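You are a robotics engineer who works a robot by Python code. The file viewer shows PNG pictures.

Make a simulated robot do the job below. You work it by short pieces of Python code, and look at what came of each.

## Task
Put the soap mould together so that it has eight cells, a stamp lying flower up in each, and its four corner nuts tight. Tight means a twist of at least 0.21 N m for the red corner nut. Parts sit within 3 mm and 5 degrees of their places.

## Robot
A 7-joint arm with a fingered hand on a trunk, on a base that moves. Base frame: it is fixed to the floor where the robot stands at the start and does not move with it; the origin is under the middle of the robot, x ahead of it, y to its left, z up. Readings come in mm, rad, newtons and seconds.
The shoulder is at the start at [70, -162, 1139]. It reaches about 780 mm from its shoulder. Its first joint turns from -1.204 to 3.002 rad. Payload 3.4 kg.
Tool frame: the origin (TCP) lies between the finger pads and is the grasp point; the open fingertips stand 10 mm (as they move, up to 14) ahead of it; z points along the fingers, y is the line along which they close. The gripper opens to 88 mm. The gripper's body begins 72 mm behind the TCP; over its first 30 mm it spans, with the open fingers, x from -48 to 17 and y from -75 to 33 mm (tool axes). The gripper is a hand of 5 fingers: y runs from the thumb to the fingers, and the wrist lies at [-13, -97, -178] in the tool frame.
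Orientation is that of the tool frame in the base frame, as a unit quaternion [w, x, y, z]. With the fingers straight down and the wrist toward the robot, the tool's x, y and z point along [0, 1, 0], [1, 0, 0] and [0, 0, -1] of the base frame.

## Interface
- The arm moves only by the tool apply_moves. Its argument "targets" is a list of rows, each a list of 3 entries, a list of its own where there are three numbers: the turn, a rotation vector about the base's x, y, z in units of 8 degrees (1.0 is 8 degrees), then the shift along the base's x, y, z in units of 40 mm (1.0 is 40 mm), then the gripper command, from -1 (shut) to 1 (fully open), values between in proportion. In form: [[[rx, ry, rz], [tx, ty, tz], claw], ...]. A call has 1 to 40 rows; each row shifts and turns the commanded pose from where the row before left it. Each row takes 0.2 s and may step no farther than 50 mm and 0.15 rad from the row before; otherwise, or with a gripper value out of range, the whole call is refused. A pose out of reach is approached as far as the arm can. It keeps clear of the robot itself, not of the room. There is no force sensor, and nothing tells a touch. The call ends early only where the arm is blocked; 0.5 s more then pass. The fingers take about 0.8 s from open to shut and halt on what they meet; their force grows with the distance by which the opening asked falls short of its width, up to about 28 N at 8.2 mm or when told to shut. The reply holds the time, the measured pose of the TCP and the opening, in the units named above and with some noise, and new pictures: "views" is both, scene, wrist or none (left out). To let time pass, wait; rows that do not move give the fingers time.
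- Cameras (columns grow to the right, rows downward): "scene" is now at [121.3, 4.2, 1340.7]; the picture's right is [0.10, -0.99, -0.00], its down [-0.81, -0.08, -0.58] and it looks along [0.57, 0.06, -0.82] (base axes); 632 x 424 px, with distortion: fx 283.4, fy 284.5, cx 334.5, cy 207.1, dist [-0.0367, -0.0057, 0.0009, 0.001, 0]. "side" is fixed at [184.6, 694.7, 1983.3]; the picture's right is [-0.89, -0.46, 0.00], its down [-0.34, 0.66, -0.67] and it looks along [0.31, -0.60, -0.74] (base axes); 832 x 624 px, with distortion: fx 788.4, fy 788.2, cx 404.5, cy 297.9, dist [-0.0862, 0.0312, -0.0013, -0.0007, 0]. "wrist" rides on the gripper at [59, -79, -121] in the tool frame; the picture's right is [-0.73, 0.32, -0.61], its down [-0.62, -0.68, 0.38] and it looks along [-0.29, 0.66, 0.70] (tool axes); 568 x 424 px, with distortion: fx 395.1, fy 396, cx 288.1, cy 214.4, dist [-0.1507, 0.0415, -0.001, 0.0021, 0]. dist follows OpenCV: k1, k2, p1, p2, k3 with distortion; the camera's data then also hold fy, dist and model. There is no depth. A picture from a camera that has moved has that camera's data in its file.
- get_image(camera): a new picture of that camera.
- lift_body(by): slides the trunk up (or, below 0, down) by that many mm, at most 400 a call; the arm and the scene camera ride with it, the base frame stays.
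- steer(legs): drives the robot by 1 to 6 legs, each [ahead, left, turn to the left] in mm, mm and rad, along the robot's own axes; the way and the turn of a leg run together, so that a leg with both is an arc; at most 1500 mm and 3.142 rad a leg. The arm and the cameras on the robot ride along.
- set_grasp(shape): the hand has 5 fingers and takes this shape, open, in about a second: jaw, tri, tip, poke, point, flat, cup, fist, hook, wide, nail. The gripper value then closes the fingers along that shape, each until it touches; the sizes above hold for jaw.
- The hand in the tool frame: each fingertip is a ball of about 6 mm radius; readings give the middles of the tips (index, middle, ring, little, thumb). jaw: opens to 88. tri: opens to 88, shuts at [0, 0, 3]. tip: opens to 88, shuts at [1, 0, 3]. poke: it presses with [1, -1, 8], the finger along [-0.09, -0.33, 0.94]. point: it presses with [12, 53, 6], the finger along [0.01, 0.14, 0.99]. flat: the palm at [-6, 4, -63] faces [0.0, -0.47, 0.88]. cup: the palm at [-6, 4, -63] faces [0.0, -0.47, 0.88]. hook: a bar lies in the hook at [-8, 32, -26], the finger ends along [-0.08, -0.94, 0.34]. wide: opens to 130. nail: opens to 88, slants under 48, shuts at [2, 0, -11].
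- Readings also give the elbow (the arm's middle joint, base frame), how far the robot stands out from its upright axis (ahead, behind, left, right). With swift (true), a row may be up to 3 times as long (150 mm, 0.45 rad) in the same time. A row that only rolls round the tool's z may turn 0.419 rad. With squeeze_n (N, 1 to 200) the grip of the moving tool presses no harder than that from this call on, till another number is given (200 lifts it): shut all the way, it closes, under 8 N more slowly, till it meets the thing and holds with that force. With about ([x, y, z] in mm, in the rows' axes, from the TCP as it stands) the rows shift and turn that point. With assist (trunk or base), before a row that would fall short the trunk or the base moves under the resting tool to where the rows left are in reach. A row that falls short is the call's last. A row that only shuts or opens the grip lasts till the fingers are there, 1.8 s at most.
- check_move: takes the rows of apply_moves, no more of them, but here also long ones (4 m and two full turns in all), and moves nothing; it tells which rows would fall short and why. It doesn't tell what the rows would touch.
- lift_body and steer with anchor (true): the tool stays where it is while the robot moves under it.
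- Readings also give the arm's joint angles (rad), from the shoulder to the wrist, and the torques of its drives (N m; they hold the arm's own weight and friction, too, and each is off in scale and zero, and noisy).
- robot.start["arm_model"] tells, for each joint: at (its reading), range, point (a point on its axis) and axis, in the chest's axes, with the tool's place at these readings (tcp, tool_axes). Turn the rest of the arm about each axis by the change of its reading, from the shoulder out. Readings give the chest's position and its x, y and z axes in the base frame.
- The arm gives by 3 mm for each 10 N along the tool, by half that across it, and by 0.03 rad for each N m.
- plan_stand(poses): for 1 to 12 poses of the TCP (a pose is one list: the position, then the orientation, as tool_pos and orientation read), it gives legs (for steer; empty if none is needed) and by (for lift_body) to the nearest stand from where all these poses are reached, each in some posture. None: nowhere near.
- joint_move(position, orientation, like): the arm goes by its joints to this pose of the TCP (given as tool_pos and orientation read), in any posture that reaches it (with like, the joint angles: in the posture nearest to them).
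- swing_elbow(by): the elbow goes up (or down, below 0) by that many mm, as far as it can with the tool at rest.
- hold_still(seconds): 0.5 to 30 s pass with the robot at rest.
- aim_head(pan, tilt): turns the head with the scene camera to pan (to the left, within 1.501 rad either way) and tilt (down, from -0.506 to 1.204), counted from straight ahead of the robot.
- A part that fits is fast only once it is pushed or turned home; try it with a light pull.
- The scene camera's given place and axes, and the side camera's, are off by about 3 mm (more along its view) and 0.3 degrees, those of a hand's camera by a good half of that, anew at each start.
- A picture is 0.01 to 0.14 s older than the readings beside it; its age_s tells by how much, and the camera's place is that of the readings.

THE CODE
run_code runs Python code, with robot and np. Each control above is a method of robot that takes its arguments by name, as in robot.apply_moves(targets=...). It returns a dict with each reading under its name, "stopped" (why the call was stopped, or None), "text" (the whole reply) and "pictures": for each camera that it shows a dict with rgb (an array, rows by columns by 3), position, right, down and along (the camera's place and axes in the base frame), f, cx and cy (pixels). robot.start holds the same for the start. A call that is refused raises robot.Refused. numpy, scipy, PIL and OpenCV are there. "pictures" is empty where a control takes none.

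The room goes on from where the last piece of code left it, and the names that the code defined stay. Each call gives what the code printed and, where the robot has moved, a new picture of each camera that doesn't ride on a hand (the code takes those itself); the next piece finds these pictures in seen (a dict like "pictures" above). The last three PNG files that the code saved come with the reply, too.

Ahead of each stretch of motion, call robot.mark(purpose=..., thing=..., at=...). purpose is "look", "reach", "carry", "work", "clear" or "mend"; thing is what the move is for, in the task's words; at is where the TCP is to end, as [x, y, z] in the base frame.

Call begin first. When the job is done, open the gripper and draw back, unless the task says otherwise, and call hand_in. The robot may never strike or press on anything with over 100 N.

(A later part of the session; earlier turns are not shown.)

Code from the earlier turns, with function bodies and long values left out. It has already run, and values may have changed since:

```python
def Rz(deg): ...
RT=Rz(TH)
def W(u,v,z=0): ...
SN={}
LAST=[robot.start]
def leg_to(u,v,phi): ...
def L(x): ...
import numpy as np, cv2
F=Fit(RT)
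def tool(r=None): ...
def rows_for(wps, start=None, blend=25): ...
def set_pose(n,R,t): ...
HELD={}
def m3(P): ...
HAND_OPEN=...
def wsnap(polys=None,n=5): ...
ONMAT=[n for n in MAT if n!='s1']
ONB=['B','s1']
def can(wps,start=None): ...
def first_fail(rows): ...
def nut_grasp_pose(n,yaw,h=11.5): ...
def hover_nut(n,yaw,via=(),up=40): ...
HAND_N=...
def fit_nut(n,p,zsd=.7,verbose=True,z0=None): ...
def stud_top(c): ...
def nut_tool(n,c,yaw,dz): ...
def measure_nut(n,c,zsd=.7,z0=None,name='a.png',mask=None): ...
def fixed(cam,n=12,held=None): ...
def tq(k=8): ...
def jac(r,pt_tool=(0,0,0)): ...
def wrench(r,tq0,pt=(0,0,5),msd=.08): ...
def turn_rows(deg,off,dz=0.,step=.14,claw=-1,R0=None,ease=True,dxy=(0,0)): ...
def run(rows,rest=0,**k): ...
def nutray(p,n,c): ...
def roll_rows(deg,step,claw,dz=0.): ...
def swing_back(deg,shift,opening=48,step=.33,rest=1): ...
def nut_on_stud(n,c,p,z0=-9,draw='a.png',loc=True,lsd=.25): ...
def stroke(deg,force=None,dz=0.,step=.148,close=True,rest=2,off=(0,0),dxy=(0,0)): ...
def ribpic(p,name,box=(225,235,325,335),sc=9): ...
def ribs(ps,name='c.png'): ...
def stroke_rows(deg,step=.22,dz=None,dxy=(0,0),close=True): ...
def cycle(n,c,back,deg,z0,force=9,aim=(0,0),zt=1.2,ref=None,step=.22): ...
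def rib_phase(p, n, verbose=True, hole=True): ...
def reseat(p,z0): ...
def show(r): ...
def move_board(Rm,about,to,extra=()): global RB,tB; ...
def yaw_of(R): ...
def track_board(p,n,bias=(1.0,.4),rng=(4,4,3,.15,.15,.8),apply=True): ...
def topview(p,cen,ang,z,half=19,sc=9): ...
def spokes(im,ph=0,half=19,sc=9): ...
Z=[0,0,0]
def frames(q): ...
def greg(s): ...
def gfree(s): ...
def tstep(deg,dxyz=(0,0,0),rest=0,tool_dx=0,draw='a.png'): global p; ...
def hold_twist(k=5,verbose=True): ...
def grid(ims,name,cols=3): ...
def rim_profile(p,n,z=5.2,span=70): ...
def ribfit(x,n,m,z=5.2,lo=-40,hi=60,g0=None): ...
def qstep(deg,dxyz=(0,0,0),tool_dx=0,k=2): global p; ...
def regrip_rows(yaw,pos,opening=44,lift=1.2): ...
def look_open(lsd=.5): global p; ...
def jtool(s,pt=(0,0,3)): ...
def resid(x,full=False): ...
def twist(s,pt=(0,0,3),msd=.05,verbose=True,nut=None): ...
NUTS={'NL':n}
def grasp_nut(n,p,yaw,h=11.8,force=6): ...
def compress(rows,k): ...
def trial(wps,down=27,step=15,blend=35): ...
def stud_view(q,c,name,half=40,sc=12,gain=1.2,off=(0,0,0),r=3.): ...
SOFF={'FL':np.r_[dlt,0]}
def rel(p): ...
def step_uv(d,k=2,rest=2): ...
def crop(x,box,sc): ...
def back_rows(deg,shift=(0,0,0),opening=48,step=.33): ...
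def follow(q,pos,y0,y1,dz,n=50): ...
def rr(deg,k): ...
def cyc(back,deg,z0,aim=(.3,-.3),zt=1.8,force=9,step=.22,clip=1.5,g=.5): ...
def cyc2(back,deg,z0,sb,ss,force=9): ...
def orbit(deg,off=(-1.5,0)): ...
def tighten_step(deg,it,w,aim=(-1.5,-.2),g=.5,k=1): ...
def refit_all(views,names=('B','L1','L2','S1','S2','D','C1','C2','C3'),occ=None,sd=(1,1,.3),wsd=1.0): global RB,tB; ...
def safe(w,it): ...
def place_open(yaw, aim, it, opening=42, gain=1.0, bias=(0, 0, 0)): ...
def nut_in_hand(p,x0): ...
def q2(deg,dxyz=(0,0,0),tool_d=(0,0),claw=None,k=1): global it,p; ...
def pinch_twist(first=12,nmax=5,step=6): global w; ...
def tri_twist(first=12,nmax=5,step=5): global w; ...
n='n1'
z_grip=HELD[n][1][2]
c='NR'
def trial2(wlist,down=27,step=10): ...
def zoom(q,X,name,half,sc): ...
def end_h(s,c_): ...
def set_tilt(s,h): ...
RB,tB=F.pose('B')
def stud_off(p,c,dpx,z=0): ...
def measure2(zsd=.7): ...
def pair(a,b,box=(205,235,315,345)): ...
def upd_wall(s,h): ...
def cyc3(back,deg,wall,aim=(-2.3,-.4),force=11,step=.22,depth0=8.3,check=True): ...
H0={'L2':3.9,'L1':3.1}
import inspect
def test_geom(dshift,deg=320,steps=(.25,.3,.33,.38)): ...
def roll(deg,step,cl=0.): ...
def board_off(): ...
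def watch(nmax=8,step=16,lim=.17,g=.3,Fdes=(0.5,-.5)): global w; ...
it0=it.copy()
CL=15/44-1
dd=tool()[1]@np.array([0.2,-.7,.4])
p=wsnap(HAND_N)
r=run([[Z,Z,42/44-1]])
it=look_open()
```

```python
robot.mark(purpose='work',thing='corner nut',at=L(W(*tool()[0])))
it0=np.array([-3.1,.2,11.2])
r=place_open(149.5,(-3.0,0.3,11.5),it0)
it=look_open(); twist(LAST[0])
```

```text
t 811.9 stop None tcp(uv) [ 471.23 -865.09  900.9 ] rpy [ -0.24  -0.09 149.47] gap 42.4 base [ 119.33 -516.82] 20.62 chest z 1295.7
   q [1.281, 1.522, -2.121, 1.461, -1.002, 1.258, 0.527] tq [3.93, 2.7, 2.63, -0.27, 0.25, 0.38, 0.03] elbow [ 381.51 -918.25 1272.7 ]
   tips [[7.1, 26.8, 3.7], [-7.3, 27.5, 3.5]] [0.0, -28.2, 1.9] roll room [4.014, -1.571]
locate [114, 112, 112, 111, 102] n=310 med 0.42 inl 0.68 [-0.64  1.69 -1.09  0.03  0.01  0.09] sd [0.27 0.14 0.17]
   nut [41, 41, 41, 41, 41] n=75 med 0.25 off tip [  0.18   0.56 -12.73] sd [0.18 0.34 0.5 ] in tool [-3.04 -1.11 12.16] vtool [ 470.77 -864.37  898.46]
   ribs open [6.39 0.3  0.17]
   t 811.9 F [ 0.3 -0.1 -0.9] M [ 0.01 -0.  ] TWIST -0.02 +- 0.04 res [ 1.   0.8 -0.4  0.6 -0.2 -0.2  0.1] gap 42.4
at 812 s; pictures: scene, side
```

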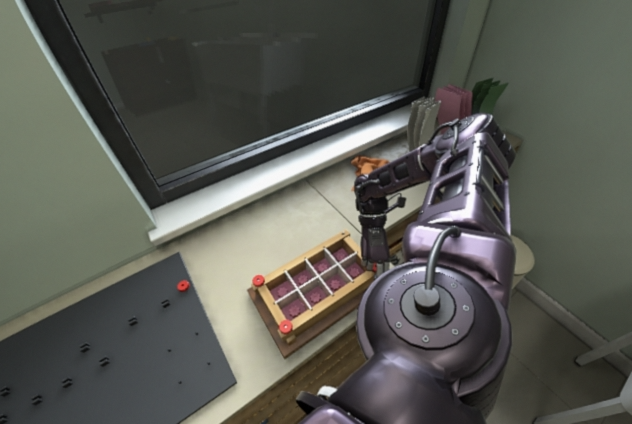

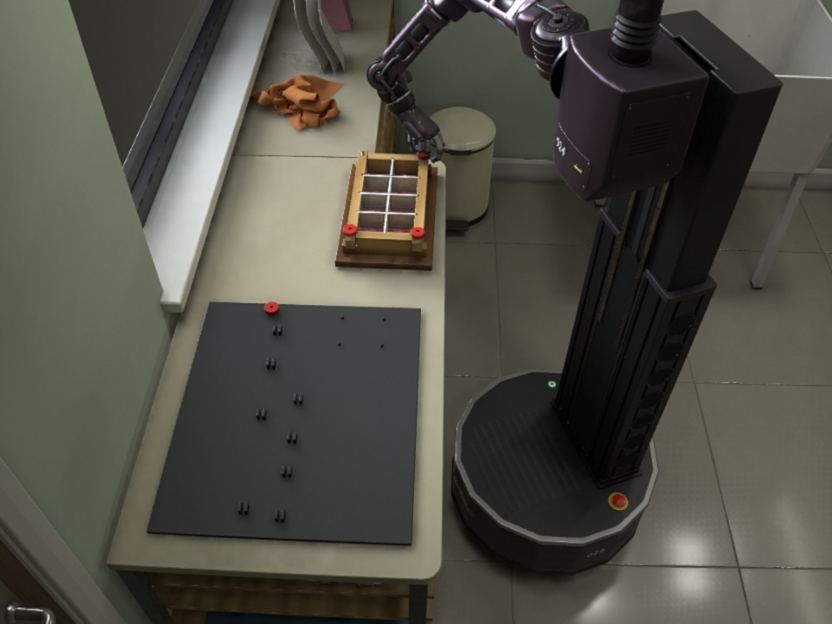

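```python
dd=tool()[1]@np.array([0.,-1.3,.7])
r=run([[Z,(RT@dd/40).tolist(),34/44-1],[Z,Z,CL]],rest=0,squeeze_n=200)
p=wsnap(HAND_N); it=nut_in_hand(p,(-4,0)); print(it,np.array(ribfit(p,n,12,lo=-55,hi=15))); twist(r,nut=it)
pinch_twist(12,5,5)
```

```text
t 813.2 stop None tcp(uv) [ 473.6 -865.2  900.4] rpy [ -0.08  -0.08 149.47] gap 21.1 base [ 119.42 -516.87] 20.62 chest z 1295.8
   q [1.279, 1.517, -2.121, 1.449, -0.998, 1.26, 0.52] tq [3.6, 2.18, 2.61, 0.76, 1.04, 0.49, 0.04] elbow [ 383.91 -917.6  1270.1 ]
   tips [[8.4, 14.9, 2.2], [-5.7, 17.7, 2.3]] [0.7, -15.2, 1.8] roll room [4.014, -1.745]
[-3.96  2.59 12.25] [10.06  0.44  0.23]
   t 813.2 F [-1.4  2.2 -0.5] M [ 0.   -0.01] TWIST 0.05 +- 0.04 res [ 0.1  0.7 -0.1  0.1  0.1 -0.1 -0.1] gap 21.1
yaw 137.7 twist 0.13 [0.13] F [-3.6  3.4  1.8] nut [-4.9  1.2 12. ] rib 6.4 (a 0.43) tips [ 8.3 14.3  3. ] [-7.3 18.2  2.7] [ -2.3 -16.7   1.1] gap 19.5 tcp [ 471.9 -866.4  898.8]
yaw 133.0 twist 0.22 [0.22] F [-2.2  3.9  2.5] nut [-4.5  1.5 12.4] rib 6.8 (a 0.52) tips [ 7.6 14.6  3.4] [-7.3 18.2  2.7] [ -2.3 -16.7   1.1] gap 20.1 tcp [ 472.  -866.2  898.8]
yaw 128.0 twist 0.24 [0.24] F [-2.1  3.9  0.6] nut [-4.1  2.  12.7] rib 7.7 (a 0.41) tips [ 7.6 14.6  3.4] [-7.3 18.2  2.7] [ -3.3 -16.1   2.1] gap 20.1 tcp [ 472.1 -865.9  899. ]
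yaw 122.5 twist 0.01 [0.01] F [-3.  -3.9 -0.5] nut [ 1.4 -0.3 13.9] rib 10.4 (a 1.64) tips [5.5 9.1 1.8] [-8.  10.1  2. ] [ 8.7  4.4 -3.7] gap 11.8 tcp [ 468.3 -863.4  899.8]
at 818 s; pictures: scene, side, a.png
```

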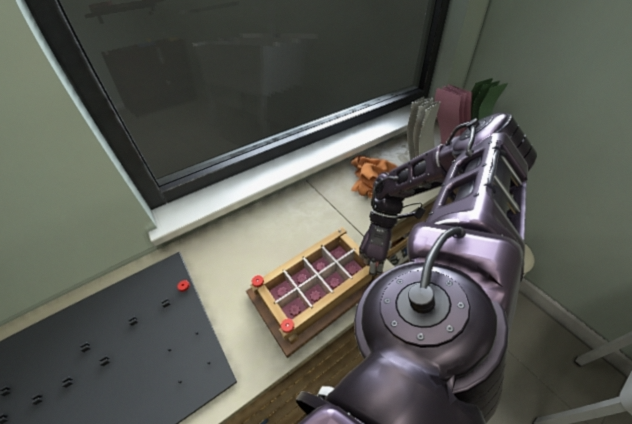

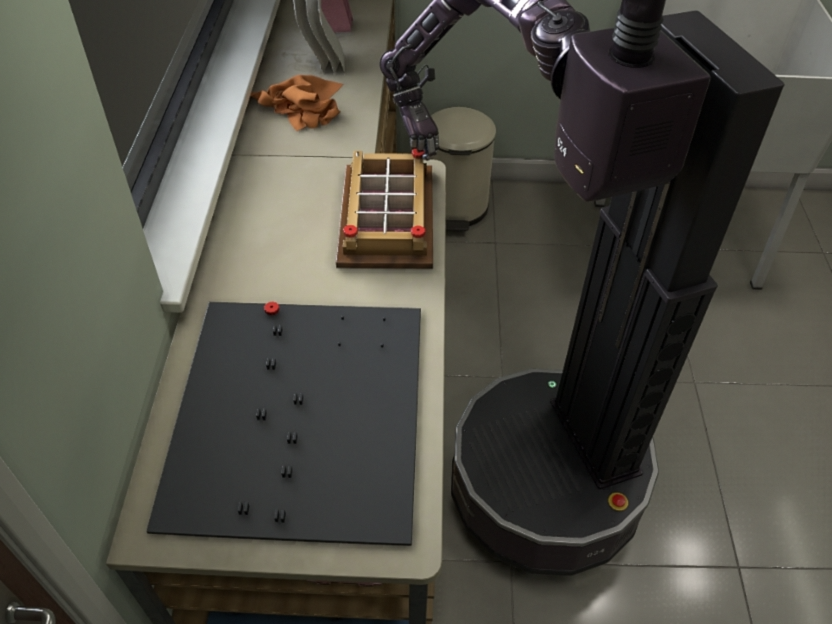

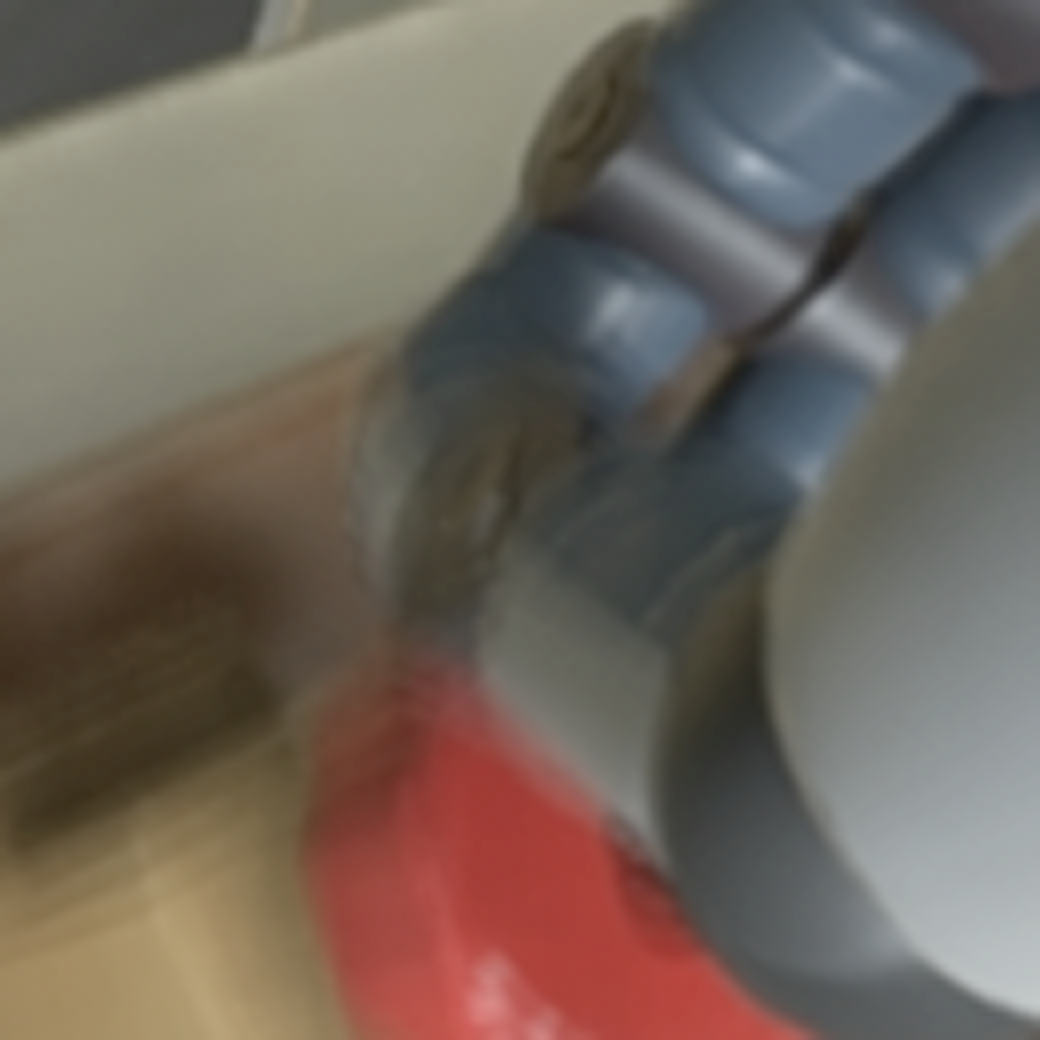

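```python
robot.mark(purpose='clear',thing='corner nut',at=L(W(*(tool()[0]+[0,0,16]))))
r=run([[Z,[0,0,7/40],20/44-1],[Z,[0,0,7/40],32/44-1],[Z,[0,0,2/40],48/44-1]],rest=2)
p=wsnap(HAND_OPEN); qs=fixed('side')
F.draw(p,ONB+[n],'a.png',occ=ONB+[n],gain=1.15)
```

```text
t 819.1 stop None tcp(uv) [ 472.54 -863.93  916.3 ] rpy [  0.06   0.1  122.39] gap 48.6 base [ 119.42 -516.87] 20.62 chest z 1296.2
   q [1.243, 1.642, -2.065, 1.484, -0.801, 1.145, 0.759] tq [2.46, 2.36, 2.61, -0.32, 0.34, 0.3, 0.03] elbow [ 352.83 -932.09 1282.  ]
   tips [[7.4, 28.8, 3.2], [-8.3, 30.1, 3.4]] [0.2, -30.6, 1.8] roll room [3.316, -1.396]
   side 675 med|r| 0.58 inl 0.52
[ 0.02 -0.44 -0.21  0.    0.   -0.  ]
at 819 s; pictures: scene, side, a.png
```

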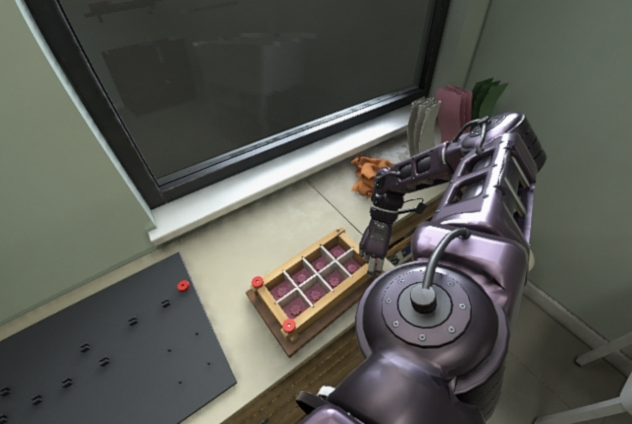

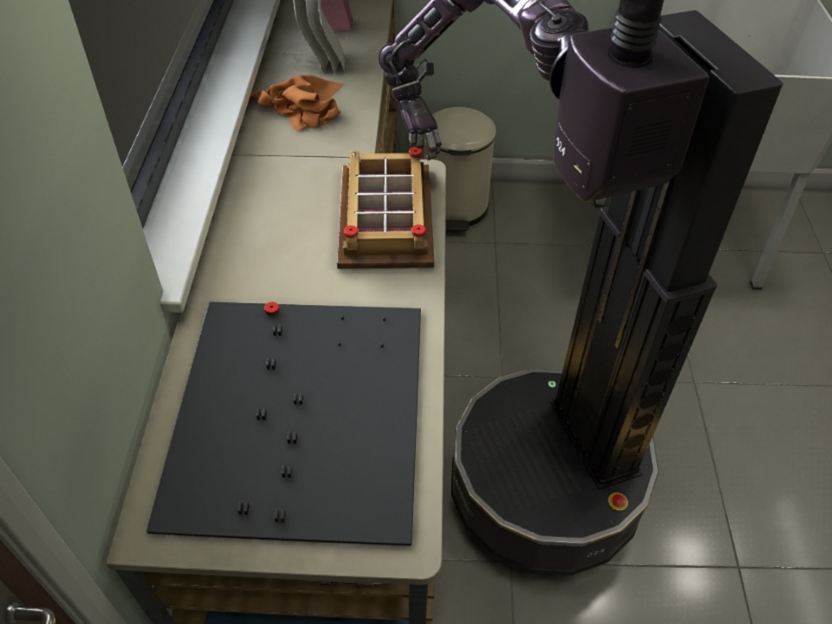

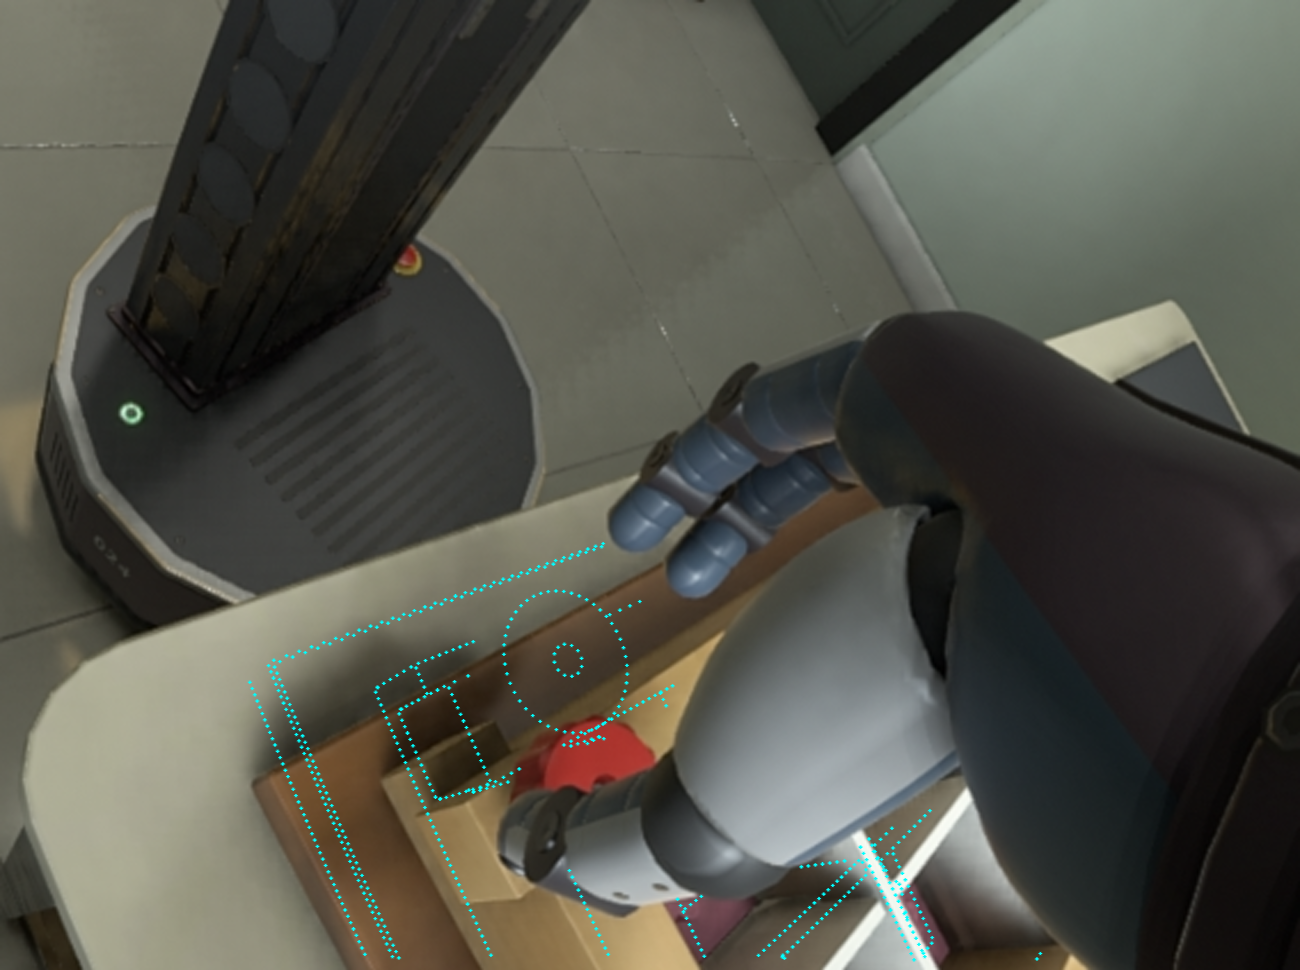

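```python
import copy
G_before=dict(F.G); oldNR=stud_top('NR').copy(); oldNL=stud_top('NL').copy(); RB0=RB.copy()
set_pose(n,np.eye(3),stud_top(c)+[0,0,-12.4])
G0=dict(F.G)
# coarse search with the side camera: score edge fit over shifts and turns
cv2.imwrite('b.png',crop(qs,(320,130,460,290),7)[...,::-1]) if False else None
F.draw(qs,ONB+[n],'b.png',occ=ONB+[n]) if False else zoom(qs,tB+[0,0,30],'b.png',90,6)
```

```text
at 819 s; pictures: b.png
```

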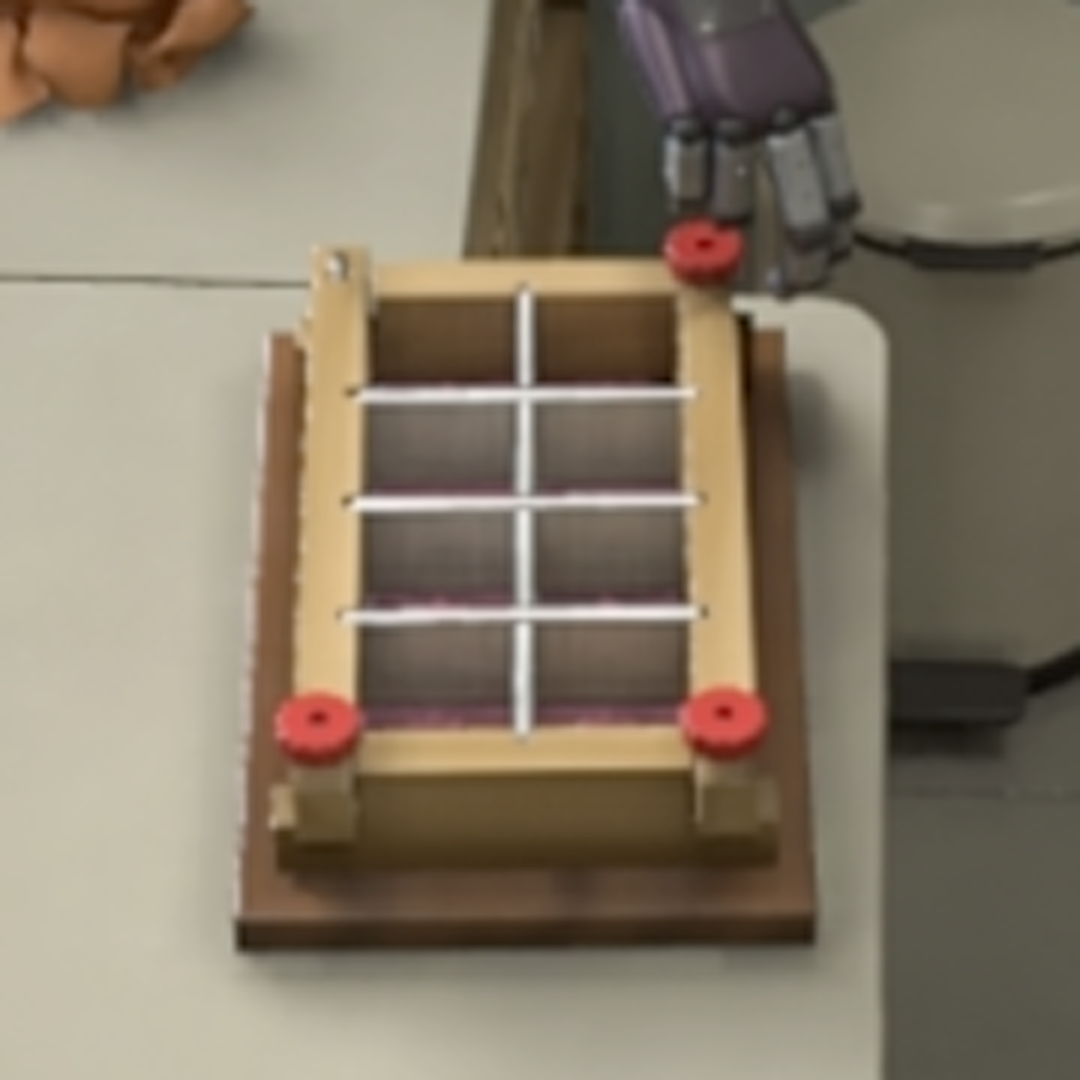

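```python
def red_centres(q):
    im=q['img'].astype(float) if 'img' in q else q['rgb'].astype(float)
    m=((im[...,0]>1.9*im[...,1])&(im[...,0]>1.8*im[...,2])&(im[...,0]>110)).astype(np.uint8)
    k,lab,st,ce=cv2.connectedComponentsWithStats(m); return [(ce[i],st[i,4]) for i in range(1,k) if st[i,4]>25]
rc=red_centres(qs); print(rc)
from scipy.optimize import least_squares
def rough_board(q,cs):
    rc=red_centres(q); P0=np.array([stud_top(x)+[0,0,-2.] for x in cs]); u0=F.proj(q,P0)
    obs=np.array([min(rc,key=lambda a:np.linalg.norm(a[0]-u))[0] for u in u0]); ctr=P0.mean(0)
    f=lambda x:(F.proj(q,(P0-ctr)@Rz(x[2]).T+ctr+[x[0],x[1],0])-obs).ravel()
    s=least_squares(f,[0,0,0]); print('rough',s.x,s.fun); return s.x,ctr
x,ctr=rough_board(qs,['NL','FL','NR'])
move_board(Rz(x[2]),ctr,ctr+[x[0],x[1],0],extra=[n])
track_board(p,n,bias=(0.3,.6),rng=(5,5,3,.15,.15,1.))
for k in qs['ks']: F.G[k]=0.
refit_all([p,qs],sd=(2,2,.6)); print(stud_top('NR')-oldNR, stud_top('NL')-oldNL); board_off()
set_pose(n,np.eye(3),stud_top(c)+[0,0,-12.4]); F.draw(p,ONB+[n],'a.png',occ=ONB+[n],gain=1.15)
```

```text
[(array([414.13, 150.88]), np.int32(75)), (array([417.99, 229.12]), np.int32(114)), (array([350.24, 230.14]), np.int32(122)), (array([271.31, 306.74]), np.int32(111)), (array([620.4 , 500.93]), np.int32(40))]
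rough [ 7.04 -8.69  4.75] [-0.1  -0.1   0.12 -0.04 -0.02  0.2 ]
track [135, 135, 135, 135, 135, 92, 51] med 0.33 board moved at the hand [-2.24  5.08  1.9 ] turn -0.23
   wrist 455 med|r| 0.26 inl 0.79
   side 649 med|r| 0.19 inl 0.89
{'B': [-0.68, -1.5, -0.01], 'L1': [0.19, -0.84, 0.16], 'L2': [-0.36, -0.43, -0.12], 'S1': [-0.9, -0.81, 0.01], 'S2': [-0.57, -0.83, 0.1], 'D': [0.45, -0.71, -0.24], 'C1': [-1.32, -0.19, 0.02], 'C2': [-0.38, -0.21, -0.04], 'C3': [-0.06, 0.06, -0.06]}
[18.28 -8.71  0.  ] [-1.87 -8.99  0.  ]
board off start [-2.5 16.7  0. ] |16.9| turn 7.4
at 819 s; pictures: a.png
```

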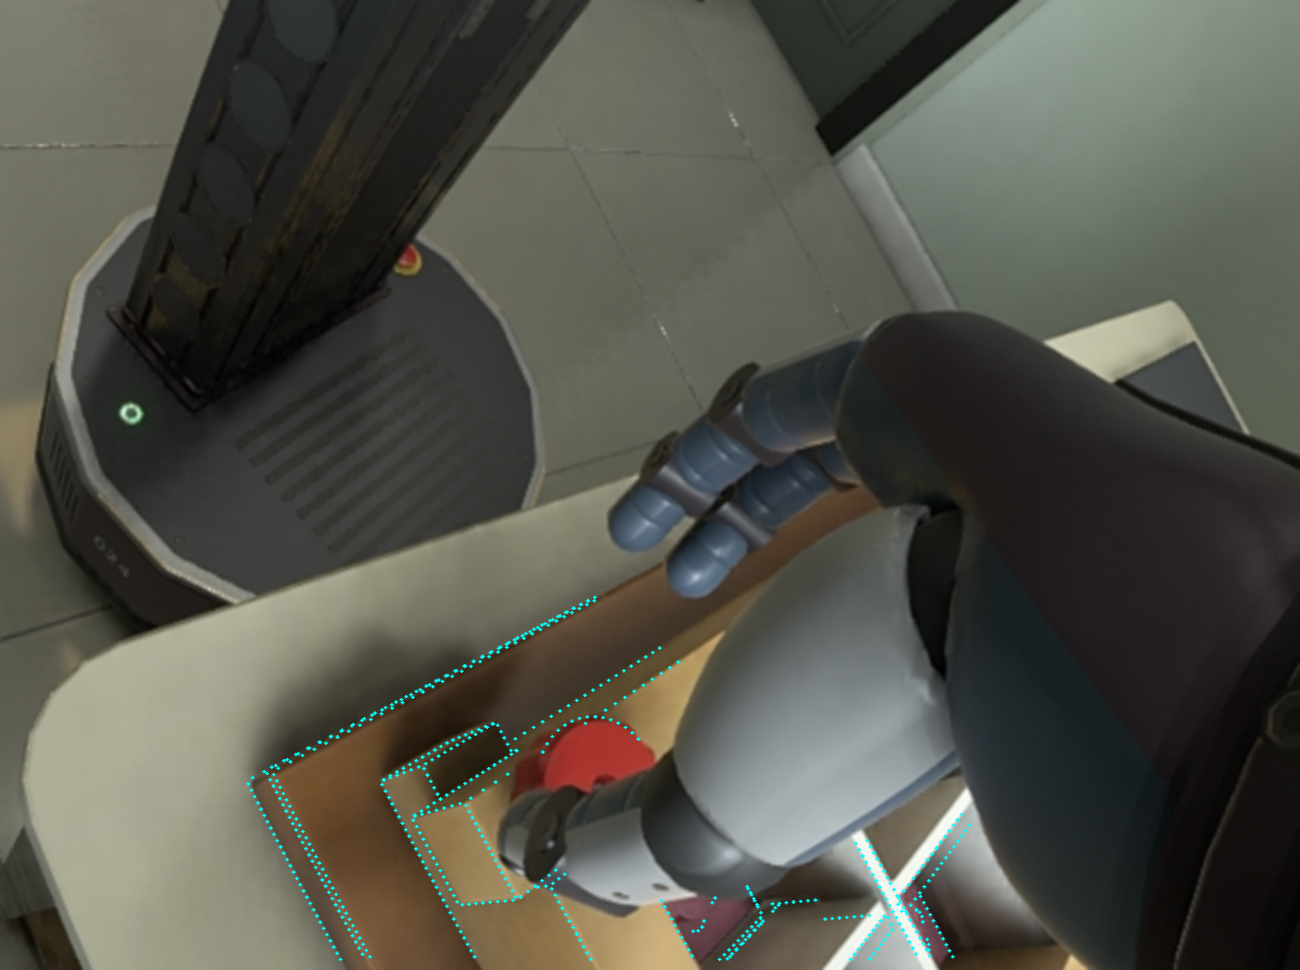

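```python
set_pose(n,np.eye(3),stud_top(c)+[0,0,-12.4]); ONB.append(n); HELD.pop(n,None); NUTS[c]=n; upd_wall('L2',0.)
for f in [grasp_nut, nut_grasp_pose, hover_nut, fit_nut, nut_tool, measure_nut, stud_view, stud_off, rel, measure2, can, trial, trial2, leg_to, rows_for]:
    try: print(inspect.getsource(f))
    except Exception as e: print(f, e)
print(z_grip,SN,ONB,ONMAT,H0,{k:stud_top(k).round(1) for k in('NL','FL','NR','FR')},F.pose('n4')[1],SOFF)
```

```text
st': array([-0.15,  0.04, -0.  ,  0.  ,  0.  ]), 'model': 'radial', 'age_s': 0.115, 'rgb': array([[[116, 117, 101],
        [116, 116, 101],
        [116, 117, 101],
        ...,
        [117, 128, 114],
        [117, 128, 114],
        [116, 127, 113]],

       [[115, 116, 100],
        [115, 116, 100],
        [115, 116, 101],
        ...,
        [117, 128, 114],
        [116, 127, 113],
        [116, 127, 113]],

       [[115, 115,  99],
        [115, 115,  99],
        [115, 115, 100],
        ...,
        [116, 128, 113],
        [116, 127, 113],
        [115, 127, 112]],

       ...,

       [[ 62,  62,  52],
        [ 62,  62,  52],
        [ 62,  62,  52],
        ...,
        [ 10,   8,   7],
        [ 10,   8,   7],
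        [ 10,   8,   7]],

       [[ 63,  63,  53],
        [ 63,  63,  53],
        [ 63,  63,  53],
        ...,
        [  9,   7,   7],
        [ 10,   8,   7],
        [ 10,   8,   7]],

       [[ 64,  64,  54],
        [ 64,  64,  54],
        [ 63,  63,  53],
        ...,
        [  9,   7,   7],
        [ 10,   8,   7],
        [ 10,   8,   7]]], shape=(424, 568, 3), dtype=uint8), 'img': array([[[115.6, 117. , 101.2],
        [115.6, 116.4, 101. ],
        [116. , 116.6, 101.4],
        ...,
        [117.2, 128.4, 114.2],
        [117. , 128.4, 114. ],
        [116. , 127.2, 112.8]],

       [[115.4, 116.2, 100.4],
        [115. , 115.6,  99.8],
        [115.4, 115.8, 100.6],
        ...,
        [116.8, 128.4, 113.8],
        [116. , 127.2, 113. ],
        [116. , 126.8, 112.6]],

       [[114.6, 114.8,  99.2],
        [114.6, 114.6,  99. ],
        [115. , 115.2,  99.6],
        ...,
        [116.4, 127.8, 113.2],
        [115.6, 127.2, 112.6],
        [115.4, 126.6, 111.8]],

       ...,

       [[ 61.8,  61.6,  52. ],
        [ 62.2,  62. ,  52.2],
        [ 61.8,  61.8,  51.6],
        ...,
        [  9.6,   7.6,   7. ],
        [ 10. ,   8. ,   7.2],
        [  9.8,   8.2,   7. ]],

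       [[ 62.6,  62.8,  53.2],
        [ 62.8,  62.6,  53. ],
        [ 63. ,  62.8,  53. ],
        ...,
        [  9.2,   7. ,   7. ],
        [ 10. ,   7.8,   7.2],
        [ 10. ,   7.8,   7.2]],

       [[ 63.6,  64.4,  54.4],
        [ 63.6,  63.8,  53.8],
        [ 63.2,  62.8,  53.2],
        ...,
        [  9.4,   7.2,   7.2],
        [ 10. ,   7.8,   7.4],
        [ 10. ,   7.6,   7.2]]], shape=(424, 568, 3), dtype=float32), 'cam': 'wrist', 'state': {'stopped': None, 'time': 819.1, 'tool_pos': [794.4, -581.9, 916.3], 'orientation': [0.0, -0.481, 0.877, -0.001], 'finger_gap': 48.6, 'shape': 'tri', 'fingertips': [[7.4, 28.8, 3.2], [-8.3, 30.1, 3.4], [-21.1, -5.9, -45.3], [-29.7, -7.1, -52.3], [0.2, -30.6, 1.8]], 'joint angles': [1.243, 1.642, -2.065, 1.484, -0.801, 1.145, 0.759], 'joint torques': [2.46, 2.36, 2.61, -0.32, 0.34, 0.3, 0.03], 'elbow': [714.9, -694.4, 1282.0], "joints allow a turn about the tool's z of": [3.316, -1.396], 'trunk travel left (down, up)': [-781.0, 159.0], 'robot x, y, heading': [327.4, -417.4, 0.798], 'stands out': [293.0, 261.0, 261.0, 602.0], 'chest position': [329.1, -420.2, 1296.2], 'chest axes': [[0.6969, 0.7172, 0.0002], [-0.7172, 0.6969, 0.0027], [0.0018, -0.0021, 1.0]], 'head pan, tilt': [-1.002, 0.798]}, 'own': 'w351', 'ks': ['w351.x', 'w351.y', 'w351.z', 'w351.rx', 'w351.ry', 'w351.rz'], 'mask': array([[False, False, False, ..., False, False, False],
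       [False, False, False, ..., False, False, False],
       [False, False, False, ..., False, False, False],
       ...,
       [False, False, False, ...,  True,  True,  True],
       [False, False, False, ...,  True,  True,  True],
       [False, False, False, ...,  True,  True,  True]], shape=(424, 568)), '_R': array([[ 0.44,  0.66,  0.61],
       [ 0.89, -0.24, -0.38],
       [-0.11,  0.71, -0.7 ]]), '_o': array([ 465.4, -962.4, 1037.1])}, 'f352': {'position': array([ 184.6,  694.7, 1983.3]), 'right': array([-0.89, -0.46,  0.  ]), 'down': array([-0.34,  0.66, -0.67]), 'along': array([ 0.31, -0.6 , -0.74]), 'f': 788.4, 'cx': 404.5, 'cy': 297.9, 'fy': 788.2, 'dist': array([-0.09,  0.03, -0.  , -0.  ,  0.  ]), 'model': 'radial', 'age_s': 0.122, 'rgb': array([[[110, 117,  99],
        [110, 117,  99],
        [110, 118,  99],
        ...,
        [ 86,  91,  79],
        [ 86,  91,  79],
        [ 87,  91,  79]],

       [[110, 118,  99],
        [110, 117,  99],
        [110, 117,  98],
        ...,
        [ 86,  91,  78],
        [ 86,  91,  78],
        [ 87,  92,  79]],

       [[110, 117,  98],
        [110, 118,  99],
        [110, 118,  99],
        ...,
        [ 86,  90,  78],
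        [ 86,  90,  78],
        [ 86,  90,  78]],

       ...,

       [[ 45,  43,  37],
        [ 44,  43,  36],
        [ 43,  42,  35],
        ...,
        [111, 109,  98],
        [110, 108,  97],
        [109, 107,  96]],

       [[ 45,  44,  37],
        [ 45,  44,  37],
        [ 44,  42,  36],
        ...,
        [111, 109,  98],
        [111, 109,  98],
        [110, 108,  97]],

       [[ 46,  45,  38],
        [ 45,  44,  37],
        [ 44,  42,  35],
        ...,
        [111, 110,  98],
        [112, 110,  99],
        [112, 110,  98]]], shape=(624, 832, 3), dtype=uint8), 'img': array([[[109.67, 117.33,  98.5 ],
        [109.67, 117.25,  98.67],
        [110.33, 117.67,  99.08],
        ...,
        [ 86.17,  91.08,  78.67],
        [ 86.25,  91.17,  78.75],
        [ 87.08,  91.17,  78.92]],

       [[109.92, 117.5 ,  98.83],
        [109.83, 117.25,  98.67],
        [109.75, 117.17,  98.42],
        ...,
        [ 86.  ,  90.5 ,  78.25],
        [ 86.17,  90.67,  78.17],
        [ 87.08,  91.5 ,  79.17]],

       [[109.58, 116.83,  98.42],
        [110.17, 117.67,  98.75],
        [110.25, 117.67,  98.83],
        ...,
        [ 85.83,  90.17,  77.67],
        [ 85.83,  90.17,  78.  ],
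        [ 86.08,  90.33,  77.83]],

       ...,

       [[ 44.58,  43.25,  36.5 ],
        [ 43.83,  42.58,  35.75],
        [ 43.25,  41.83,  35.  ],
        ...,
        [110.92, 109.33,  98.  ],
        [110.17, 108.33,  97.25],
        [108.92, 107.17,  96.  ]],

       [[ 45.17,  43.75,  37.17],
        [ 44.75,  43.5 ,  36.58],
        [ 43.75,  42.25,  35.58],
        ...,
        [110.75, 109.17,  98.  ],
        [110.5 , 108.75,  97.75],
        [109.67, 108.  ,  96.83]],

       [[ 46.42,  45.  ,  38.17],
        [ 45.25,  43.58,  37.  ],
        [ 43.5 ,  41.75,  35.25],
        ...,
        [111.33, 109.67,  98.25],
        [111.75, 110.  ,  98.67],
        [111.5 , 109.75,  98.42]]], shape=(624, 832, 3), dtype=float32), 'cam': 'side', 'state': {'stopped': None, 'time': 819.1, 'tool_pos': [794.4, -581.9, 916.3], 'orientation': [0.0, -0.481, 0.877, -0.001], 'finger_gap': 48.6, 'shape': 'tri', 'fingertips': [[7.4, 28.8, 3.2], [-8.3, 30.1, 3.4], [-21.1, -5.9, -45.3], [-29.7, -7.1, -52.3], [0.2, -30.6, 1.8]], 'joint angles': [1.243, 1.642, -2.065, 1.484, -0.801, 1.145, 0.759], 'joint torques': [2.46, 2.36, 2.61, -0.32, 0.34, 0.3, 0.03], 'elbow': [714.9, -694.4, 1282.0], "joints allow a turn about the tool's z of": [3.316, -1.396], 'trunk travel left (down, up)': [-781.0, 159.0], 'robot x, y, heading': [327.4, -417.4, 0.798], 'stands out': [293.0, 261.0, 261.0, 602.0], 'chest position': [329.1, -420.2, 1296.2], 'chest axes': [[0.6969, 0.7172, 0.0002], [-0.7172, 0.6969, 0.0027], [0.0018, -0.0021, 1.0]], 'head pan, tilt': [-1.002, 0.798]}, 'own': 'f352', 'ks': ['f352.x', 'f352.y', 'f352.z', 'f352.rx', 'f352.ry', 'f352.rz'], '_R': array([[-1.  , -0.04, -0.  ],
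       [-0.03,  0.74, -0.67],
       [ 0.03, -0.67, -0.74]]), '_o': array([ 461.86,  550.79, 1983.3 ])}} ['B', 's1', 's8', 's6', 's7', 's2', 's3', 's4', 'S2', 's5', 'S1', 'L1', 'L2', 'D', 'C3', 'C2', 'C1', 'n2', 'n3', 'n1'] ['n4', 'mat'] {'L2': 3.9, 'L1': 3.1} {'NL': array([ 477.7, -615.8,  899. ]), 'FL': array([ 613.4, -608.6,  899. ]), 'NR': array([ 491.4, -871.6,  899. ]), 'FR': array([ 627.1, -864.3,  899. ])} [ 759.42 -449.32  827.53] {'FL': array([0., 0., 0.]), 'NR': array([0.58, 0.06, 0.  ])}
at 819 s; pictures: none, as the robot has not moved
```

```python
n='n4'; c='FR'
tg,Rg=nut_grasp_pose(n,14); t0=tool()[0]; DZ=125
for yaw in (14,25,0):
    tg,Rg=nut_grasp_pose(n,yaw)
    wps=[(t0+[5,5,45],115,48,30),(np.array([600,-700,1000.]),70,42),(tg+[0,0,40+DZ],yaw,42)]
    print(yaw,len(rows_for(wps,None,40)[0]),can(wps)[:200])
    print('   then as if the trunk were lower:',can(wps+[(tg+[0,0,DZ],yaw,42)])[:200])
```

```text
14 17 would fall short: row 15, 16, 17 (row 15: joint 1, 2 at its end (1 is at the shoulder); short by 24.0 mm and 0.07 rad; another posture of the arm reaches the last pose; with assist the robot looks for
   then as if the trunk were lower: would fall short: row 15, 16, 17, 18 (row 15: joint 1, 2 at its end (1 is at the shoulder); short by 24.0 mm and 0.07 rad; another posture of the arm reaches the last pose; with assist the robot looks
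25 16 would fall short: row 14, 15, 16 (row 14: joint 1, 2 at its end (1 is at the shoulder); short by 15.0 mm and 0.035 rad; another posture of the arm reaches the last pose; with assist the robot looks fo
   then as if the trunk were lower: would fall short: row 14, 15, 16, 17 (row 14: joint 1, 2 at its end (1 is at the shoulder); short by 14.0 mm and 0.035 rad; another posture of the arm reaches the last pose; with assist the robot look
0 18 would fall short: row 15, 16, 17, 18 (row 15: joint 1, 2 at its end (1 is at the shoulder); short by 5.0 mm and 0.017 rad; another posture of the arm reaches the last pose; with assist the robot looks
   then as if the trunk were lower: would fall short: row 15, 16, 17, 18, 19 (row 15: joint 1, 2 at its end (1 is at the shoulder); short by 4.0 mm and 0.017 rad; another posture of the arm reaches the last pose; with assist the robot l
at 819 s; pictures: scene, side
```

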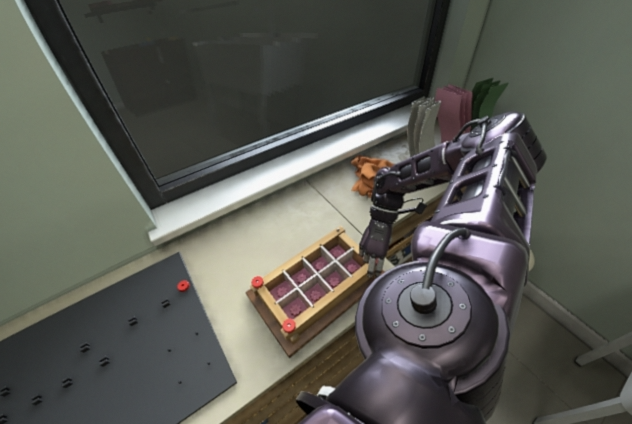

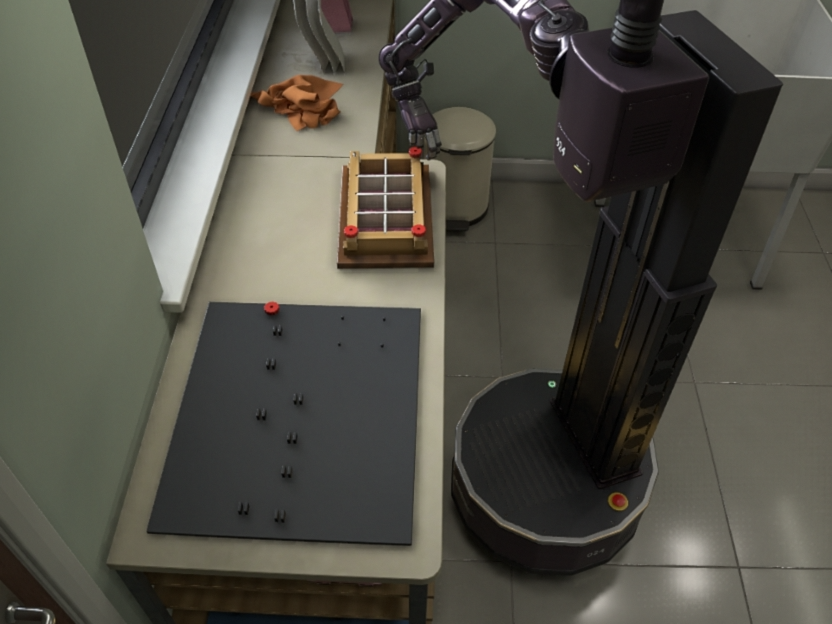

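```python
ok=[]
for DZ in (110,135,160):
  for yaw in (-15,0,14):
    for via,vy in (([600,-700,1000.],70),([600,-700,1000.],20),([650,-760,990.],40),([560,-640,1000.],30)):
        tg,Rg=nut_grasp_pose(n,yaw)
        wps=[(t0+[5,5,45],115,48,30),(np.array(via),vy,42),(tg+[0,0,40+DZ],yaw,42),(tg+[0,0,DZ],yaw,42)]
        rows=rows_for(wps,None,40)[0]; k,why=first_fail(rows)
        print(DZ,yaw,via,vy,len(rows),k,why[:45])
```

```text
110 -15 [600, -700, 1000.0] 70 21 16 (row 16: joint 1, 2 at its end (1 is at the s
110 -15 [600, -700, 1000.0] 20 24 None 
110 -15 [650, -760, 990.0] 40 22 18 (row 18: joint 1, 2 at its end (1 is at the s
110 -15 [560, -640, 1000.0] 30 22 None 
110 0 [600, -700, 1000.0] 70 19 15 (row 15: joint 1, 2 at its end (1 is at the s
110 0 [600, -700, 1000.0] 20 24 None 
110 0 [650, -760, 990.0] 40 22 18 (row 18: joint 1, 2 at its end (1 is at the s
110 0 [560, -640, 1000.0] 30 22 None 
110 14 [600, -700, 1000.0] 70 18 15 (row 15: joint 1, 2 at its end (1 is at the s
110 14 [600, -700, 1000.0] 20 24 None 
110 14 [650, -760, 990.0] 40 22 19 (row 19: joint 1, 2 at its end (1 is at the s
110 14 [560, -640, 1000.0] 30 22 None 
135 -15 [600, -700, 1000.0] 70 21 17 (row 17: joint 1, 2 at its end (1 is at the s
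135 -15 [600, -700, 1000.0] 20 24 None 
135 -15 [650, -760, 990.0] 40 22 19 (row 19: joint 1, 2 at its end (1 is at the s
135 -15 [560, -640, 1000.0] 30 22 None 
135 0 [600, -700, 1000.0] 70 19 16 (row 16: joint 1, 2 at its end (1 is at the s
135 0 [600, -700, 1000.0] 20 24 None 
135 0 [650, -760, 990.0] 40 22 19 (row 19: joint 1, 2 at its end (1 is at the s
135 0 [560, -640, 1000.0] 30 22 None 
135 14 [600, -700, 1000.0] 70 18 15 (row 15: joint 1, 2 at its end (1 is at the s
135 14 [600, -700, 1000.0] 20 24 None 
135 14 [650, -760, 990.0] 40 22 19 (row 19: joint 1, 2 at its end (1 is at the s
135 14 [560, -640, 1000.0] 30 22 None 
160 -15 [600, -700, 1000.0] 70 21 17 (row 17: joint 1, 2 at its end (1 is at the s
160 -15 [600, -700, 1000.0] 20 24 None 
160 -15 [650, -760, 990.0] 40 22 19 (row 19: joint 1, 2 at its end (1 is at the s
160 -15 [560, -640, 1000.0] 30 22 None 
160 0 [600, -700, 1000.0] 70 19 16 (row 16: joint 1, 2 at its end (1 is at the s
160 0 [600, -700, 1000.0] 20 24 None 
160 0 [650, -760, 990.0] 40 22 19 (row 19: joint 1, 2 at its end (1 is at the s
160 0 [560, -640, 1000.0] 30 22 None 
160 14 [600, -700, 1000.0] 70 18 16 (row 16: joint 1, 2 at its end (1 is at the s
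160 14 [600, -700, 1000.0] 20 24 None 
160 14 [650, -760, 990.0] 40 22 20 (row 20: joint 1, 2 at its end (1 is at the s
160 14 [560, -640, 1000.0] 30 22 None
at 819 s; pictures: scene, side
```

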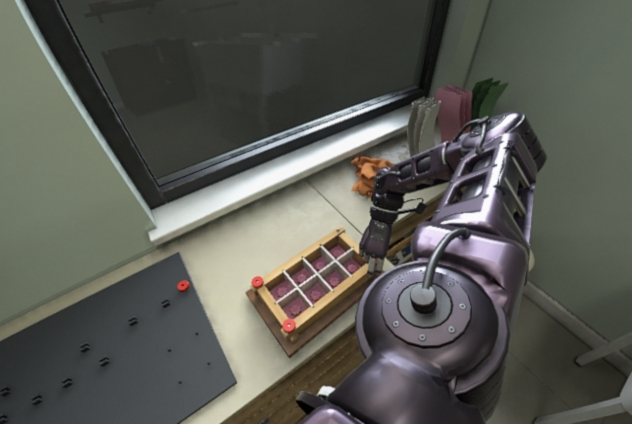

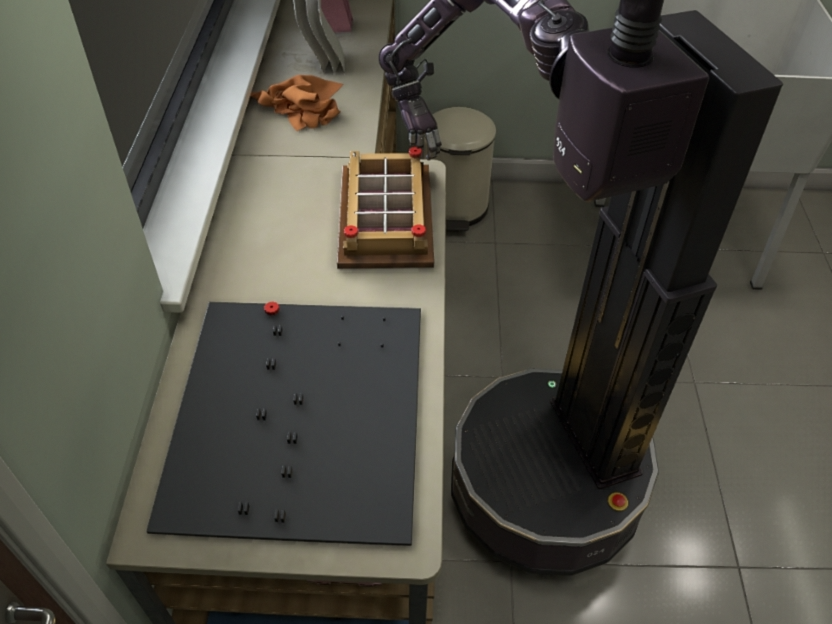

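```python
for DZ in (0,20,40,60,80):
  for yaw in (0,14):
    out=[]
    for via,vy in (([560,-640,985.],30),([570,-660,980.],20),([590,-640,980.],14)):
        tg,Rg=nut_grasp_pose(n,yaw)
        wps=[(t0+[5,5,42],115,48,30),(np.array(via),vy,42),(tg+[0,0,85+DZ*.6],yaw,42),(tg+[0,0,40+DZ],yaw,42,25),(tg+[0,0,DZ-3],yaw,42)]
        rows=rows_for(wps,None,40)[0]; k,why=first_fail(rows); out.append((len(rows),k,why[8:40]))
    print(DZ,yaw,out)
```

```text
0 0 [(24, 11, ' joint 7 at its end (1 is at the'), (25, None, ''), (26, 12, ' joint 7 at its end (1 is at the')]
0 14 [(24, 11, ' joint 7 at its end (1 is at the'), (25, None, ''), (26, 12, ' joint 7 at its end (1 is at the')]
20 0 [(24, None, ''), (25, None, ''), (25, 18, ' joint 1, 2 at its end (1 is at ')]
20 14 [(24, None, ''), (25, None, ''), (25, 19, ' joint 1, 2 at its end (1 is at ')]
40 0 [(23, 11, ' joint 7 at its end (1 is at the'), (25, 12, ' joint 7 at its end (1 is at the'), (25, 19, ' joint 1, 2 at its end (1 is at ')]
40 14 [(23, 11, ' joint 7 at its end (1 is at the'), (25, 12, ' joint 7 at its end (1 is at the'), (25, 19, ' joint 1, 2 at its end (1 is at ')]
60 0 [(23, 11, ' joint 7 at its end (1 is at the'), (24, None, ''), (24, 19, ' joint 1, 2 at its end (1 is at ')]
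60 14 [(23, 11, ' joint 7 at its end (1 is at the'), (24, None, ''), (24, 19, ' joint 1, 2 at its end (1 is at ')]
80 0 [(23, None, ''), (24, None, ''), (24, 19, ' joint 1, 2 at its end (1 is at ')]
80 14 [(23, None, ''), (24, None, ''), (24, 19, ' joint 1, 2 at its end (1 is at ')]
at 819 s; pictures: scene, side
```

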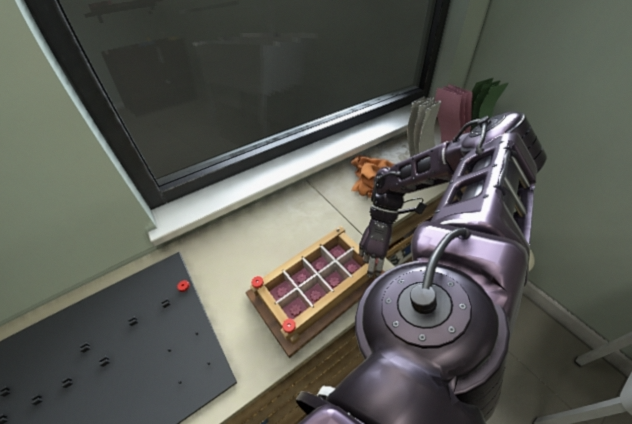

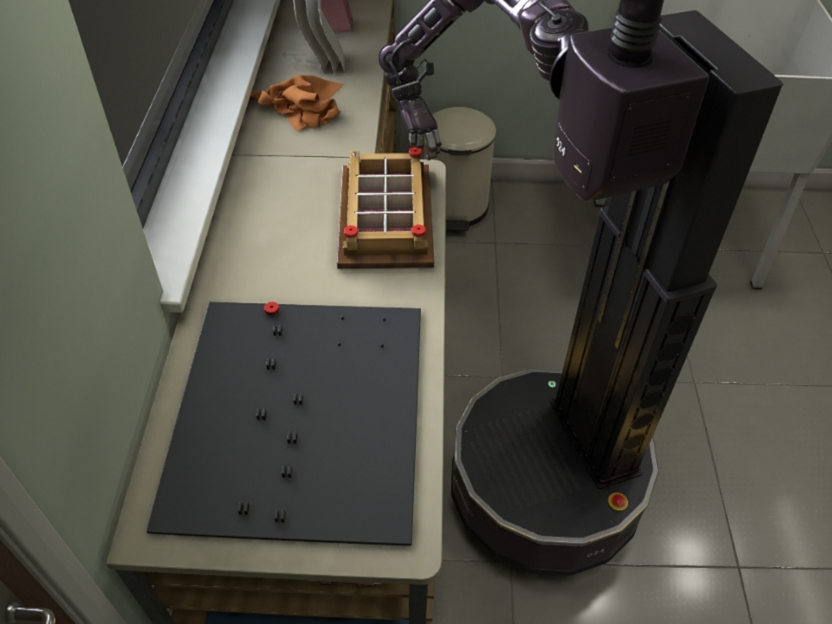

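```python
def path(via,vy,yaw,DZ):
    tg,Rg=nut_grasp_pose(n,yaw)
    return [(t0+[3,5,42],108,48,30),(np.array(via,float),vy,42),(tg+[0,0,90+DZ*.6],yaw,42),(tg+[0,0,40+DZ],yaw,42,25)],tg
for via in ([500,-800,975],[520,-750,975],[540,-700,975],[520,-700,985]):
  for vy in (40,25,10):
    out=[]
    for DZ in (0,30):
      for yaw in (5,14):
        wps,tg=path(via,vy,yaw,DZ); rows=rows_for(wps+[(tg+[0,0,DZ-3],yaw,42)],None,40)[0]; k,why=first_fail(rows); out.append((len(rows),k,why[9:20]))
    print(via,vy,out)
```

```text
[500, -800, 975] 40 [(26, None, ''), (26, None, ''), (26, None, ''), (26, None, '')]
[500, -800, 975] 25 [(28, None, ''), (28, None, ''), (28, None, ''), (28, None, '')]
[500, -800, 975] 10 [(30, None, ''), (30, None, ''), (29, None, ''), (29, None, '')]
[520, -750, 975] 40 [(25, 13, 'joint 2, 3,'), (25, 13, 'joint 2, 3,'), (24, None, ''), (24, None, '')]
[520, -750, 975] 25 [(27, None, ''), (27, None, ''), (26, None, ''), (26, None, '')]
[520, -750, 975] 10 [(29, None, ''), (29, None, ''), (28, None, ''), (28, None, '')]
[540, -700, 975] 40 [(24, None, ''), (24, None, ''), (23, 12, 'joint 2, 3,'), (23, 12, 'joint 2, 3,')]
[540, -700, 975] 25 [(26, None, ''), (26, None, ''), (25, None, ''), (25, None, '')]
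[540, -700, 975] 10 [(28, 14, 'joint 2, 7 '), (28, 14, 'joint 2, 7 '), (27, 14, 'joint 2, 7 '), (27, 14, 'joint 2, 7 ')]
[520, -700, 985] 40 [(24, 12, 'joint 2, 3,'), (24, 12, 'joint 2, 3,'), (24, 12, 'joint 3, 7 '), (24, 12, 'joint 3, 7 ')]
[520, -700, 985] 25 [(26, None, ''), (26, None, ''), (25, None, ''), (25, None, '')]
[520, -700, 985] 10 [(28, None, ''), (28, None, ''), (27, None, ''), (27, None, '')]
at 819 s; pictures: scene, side
```

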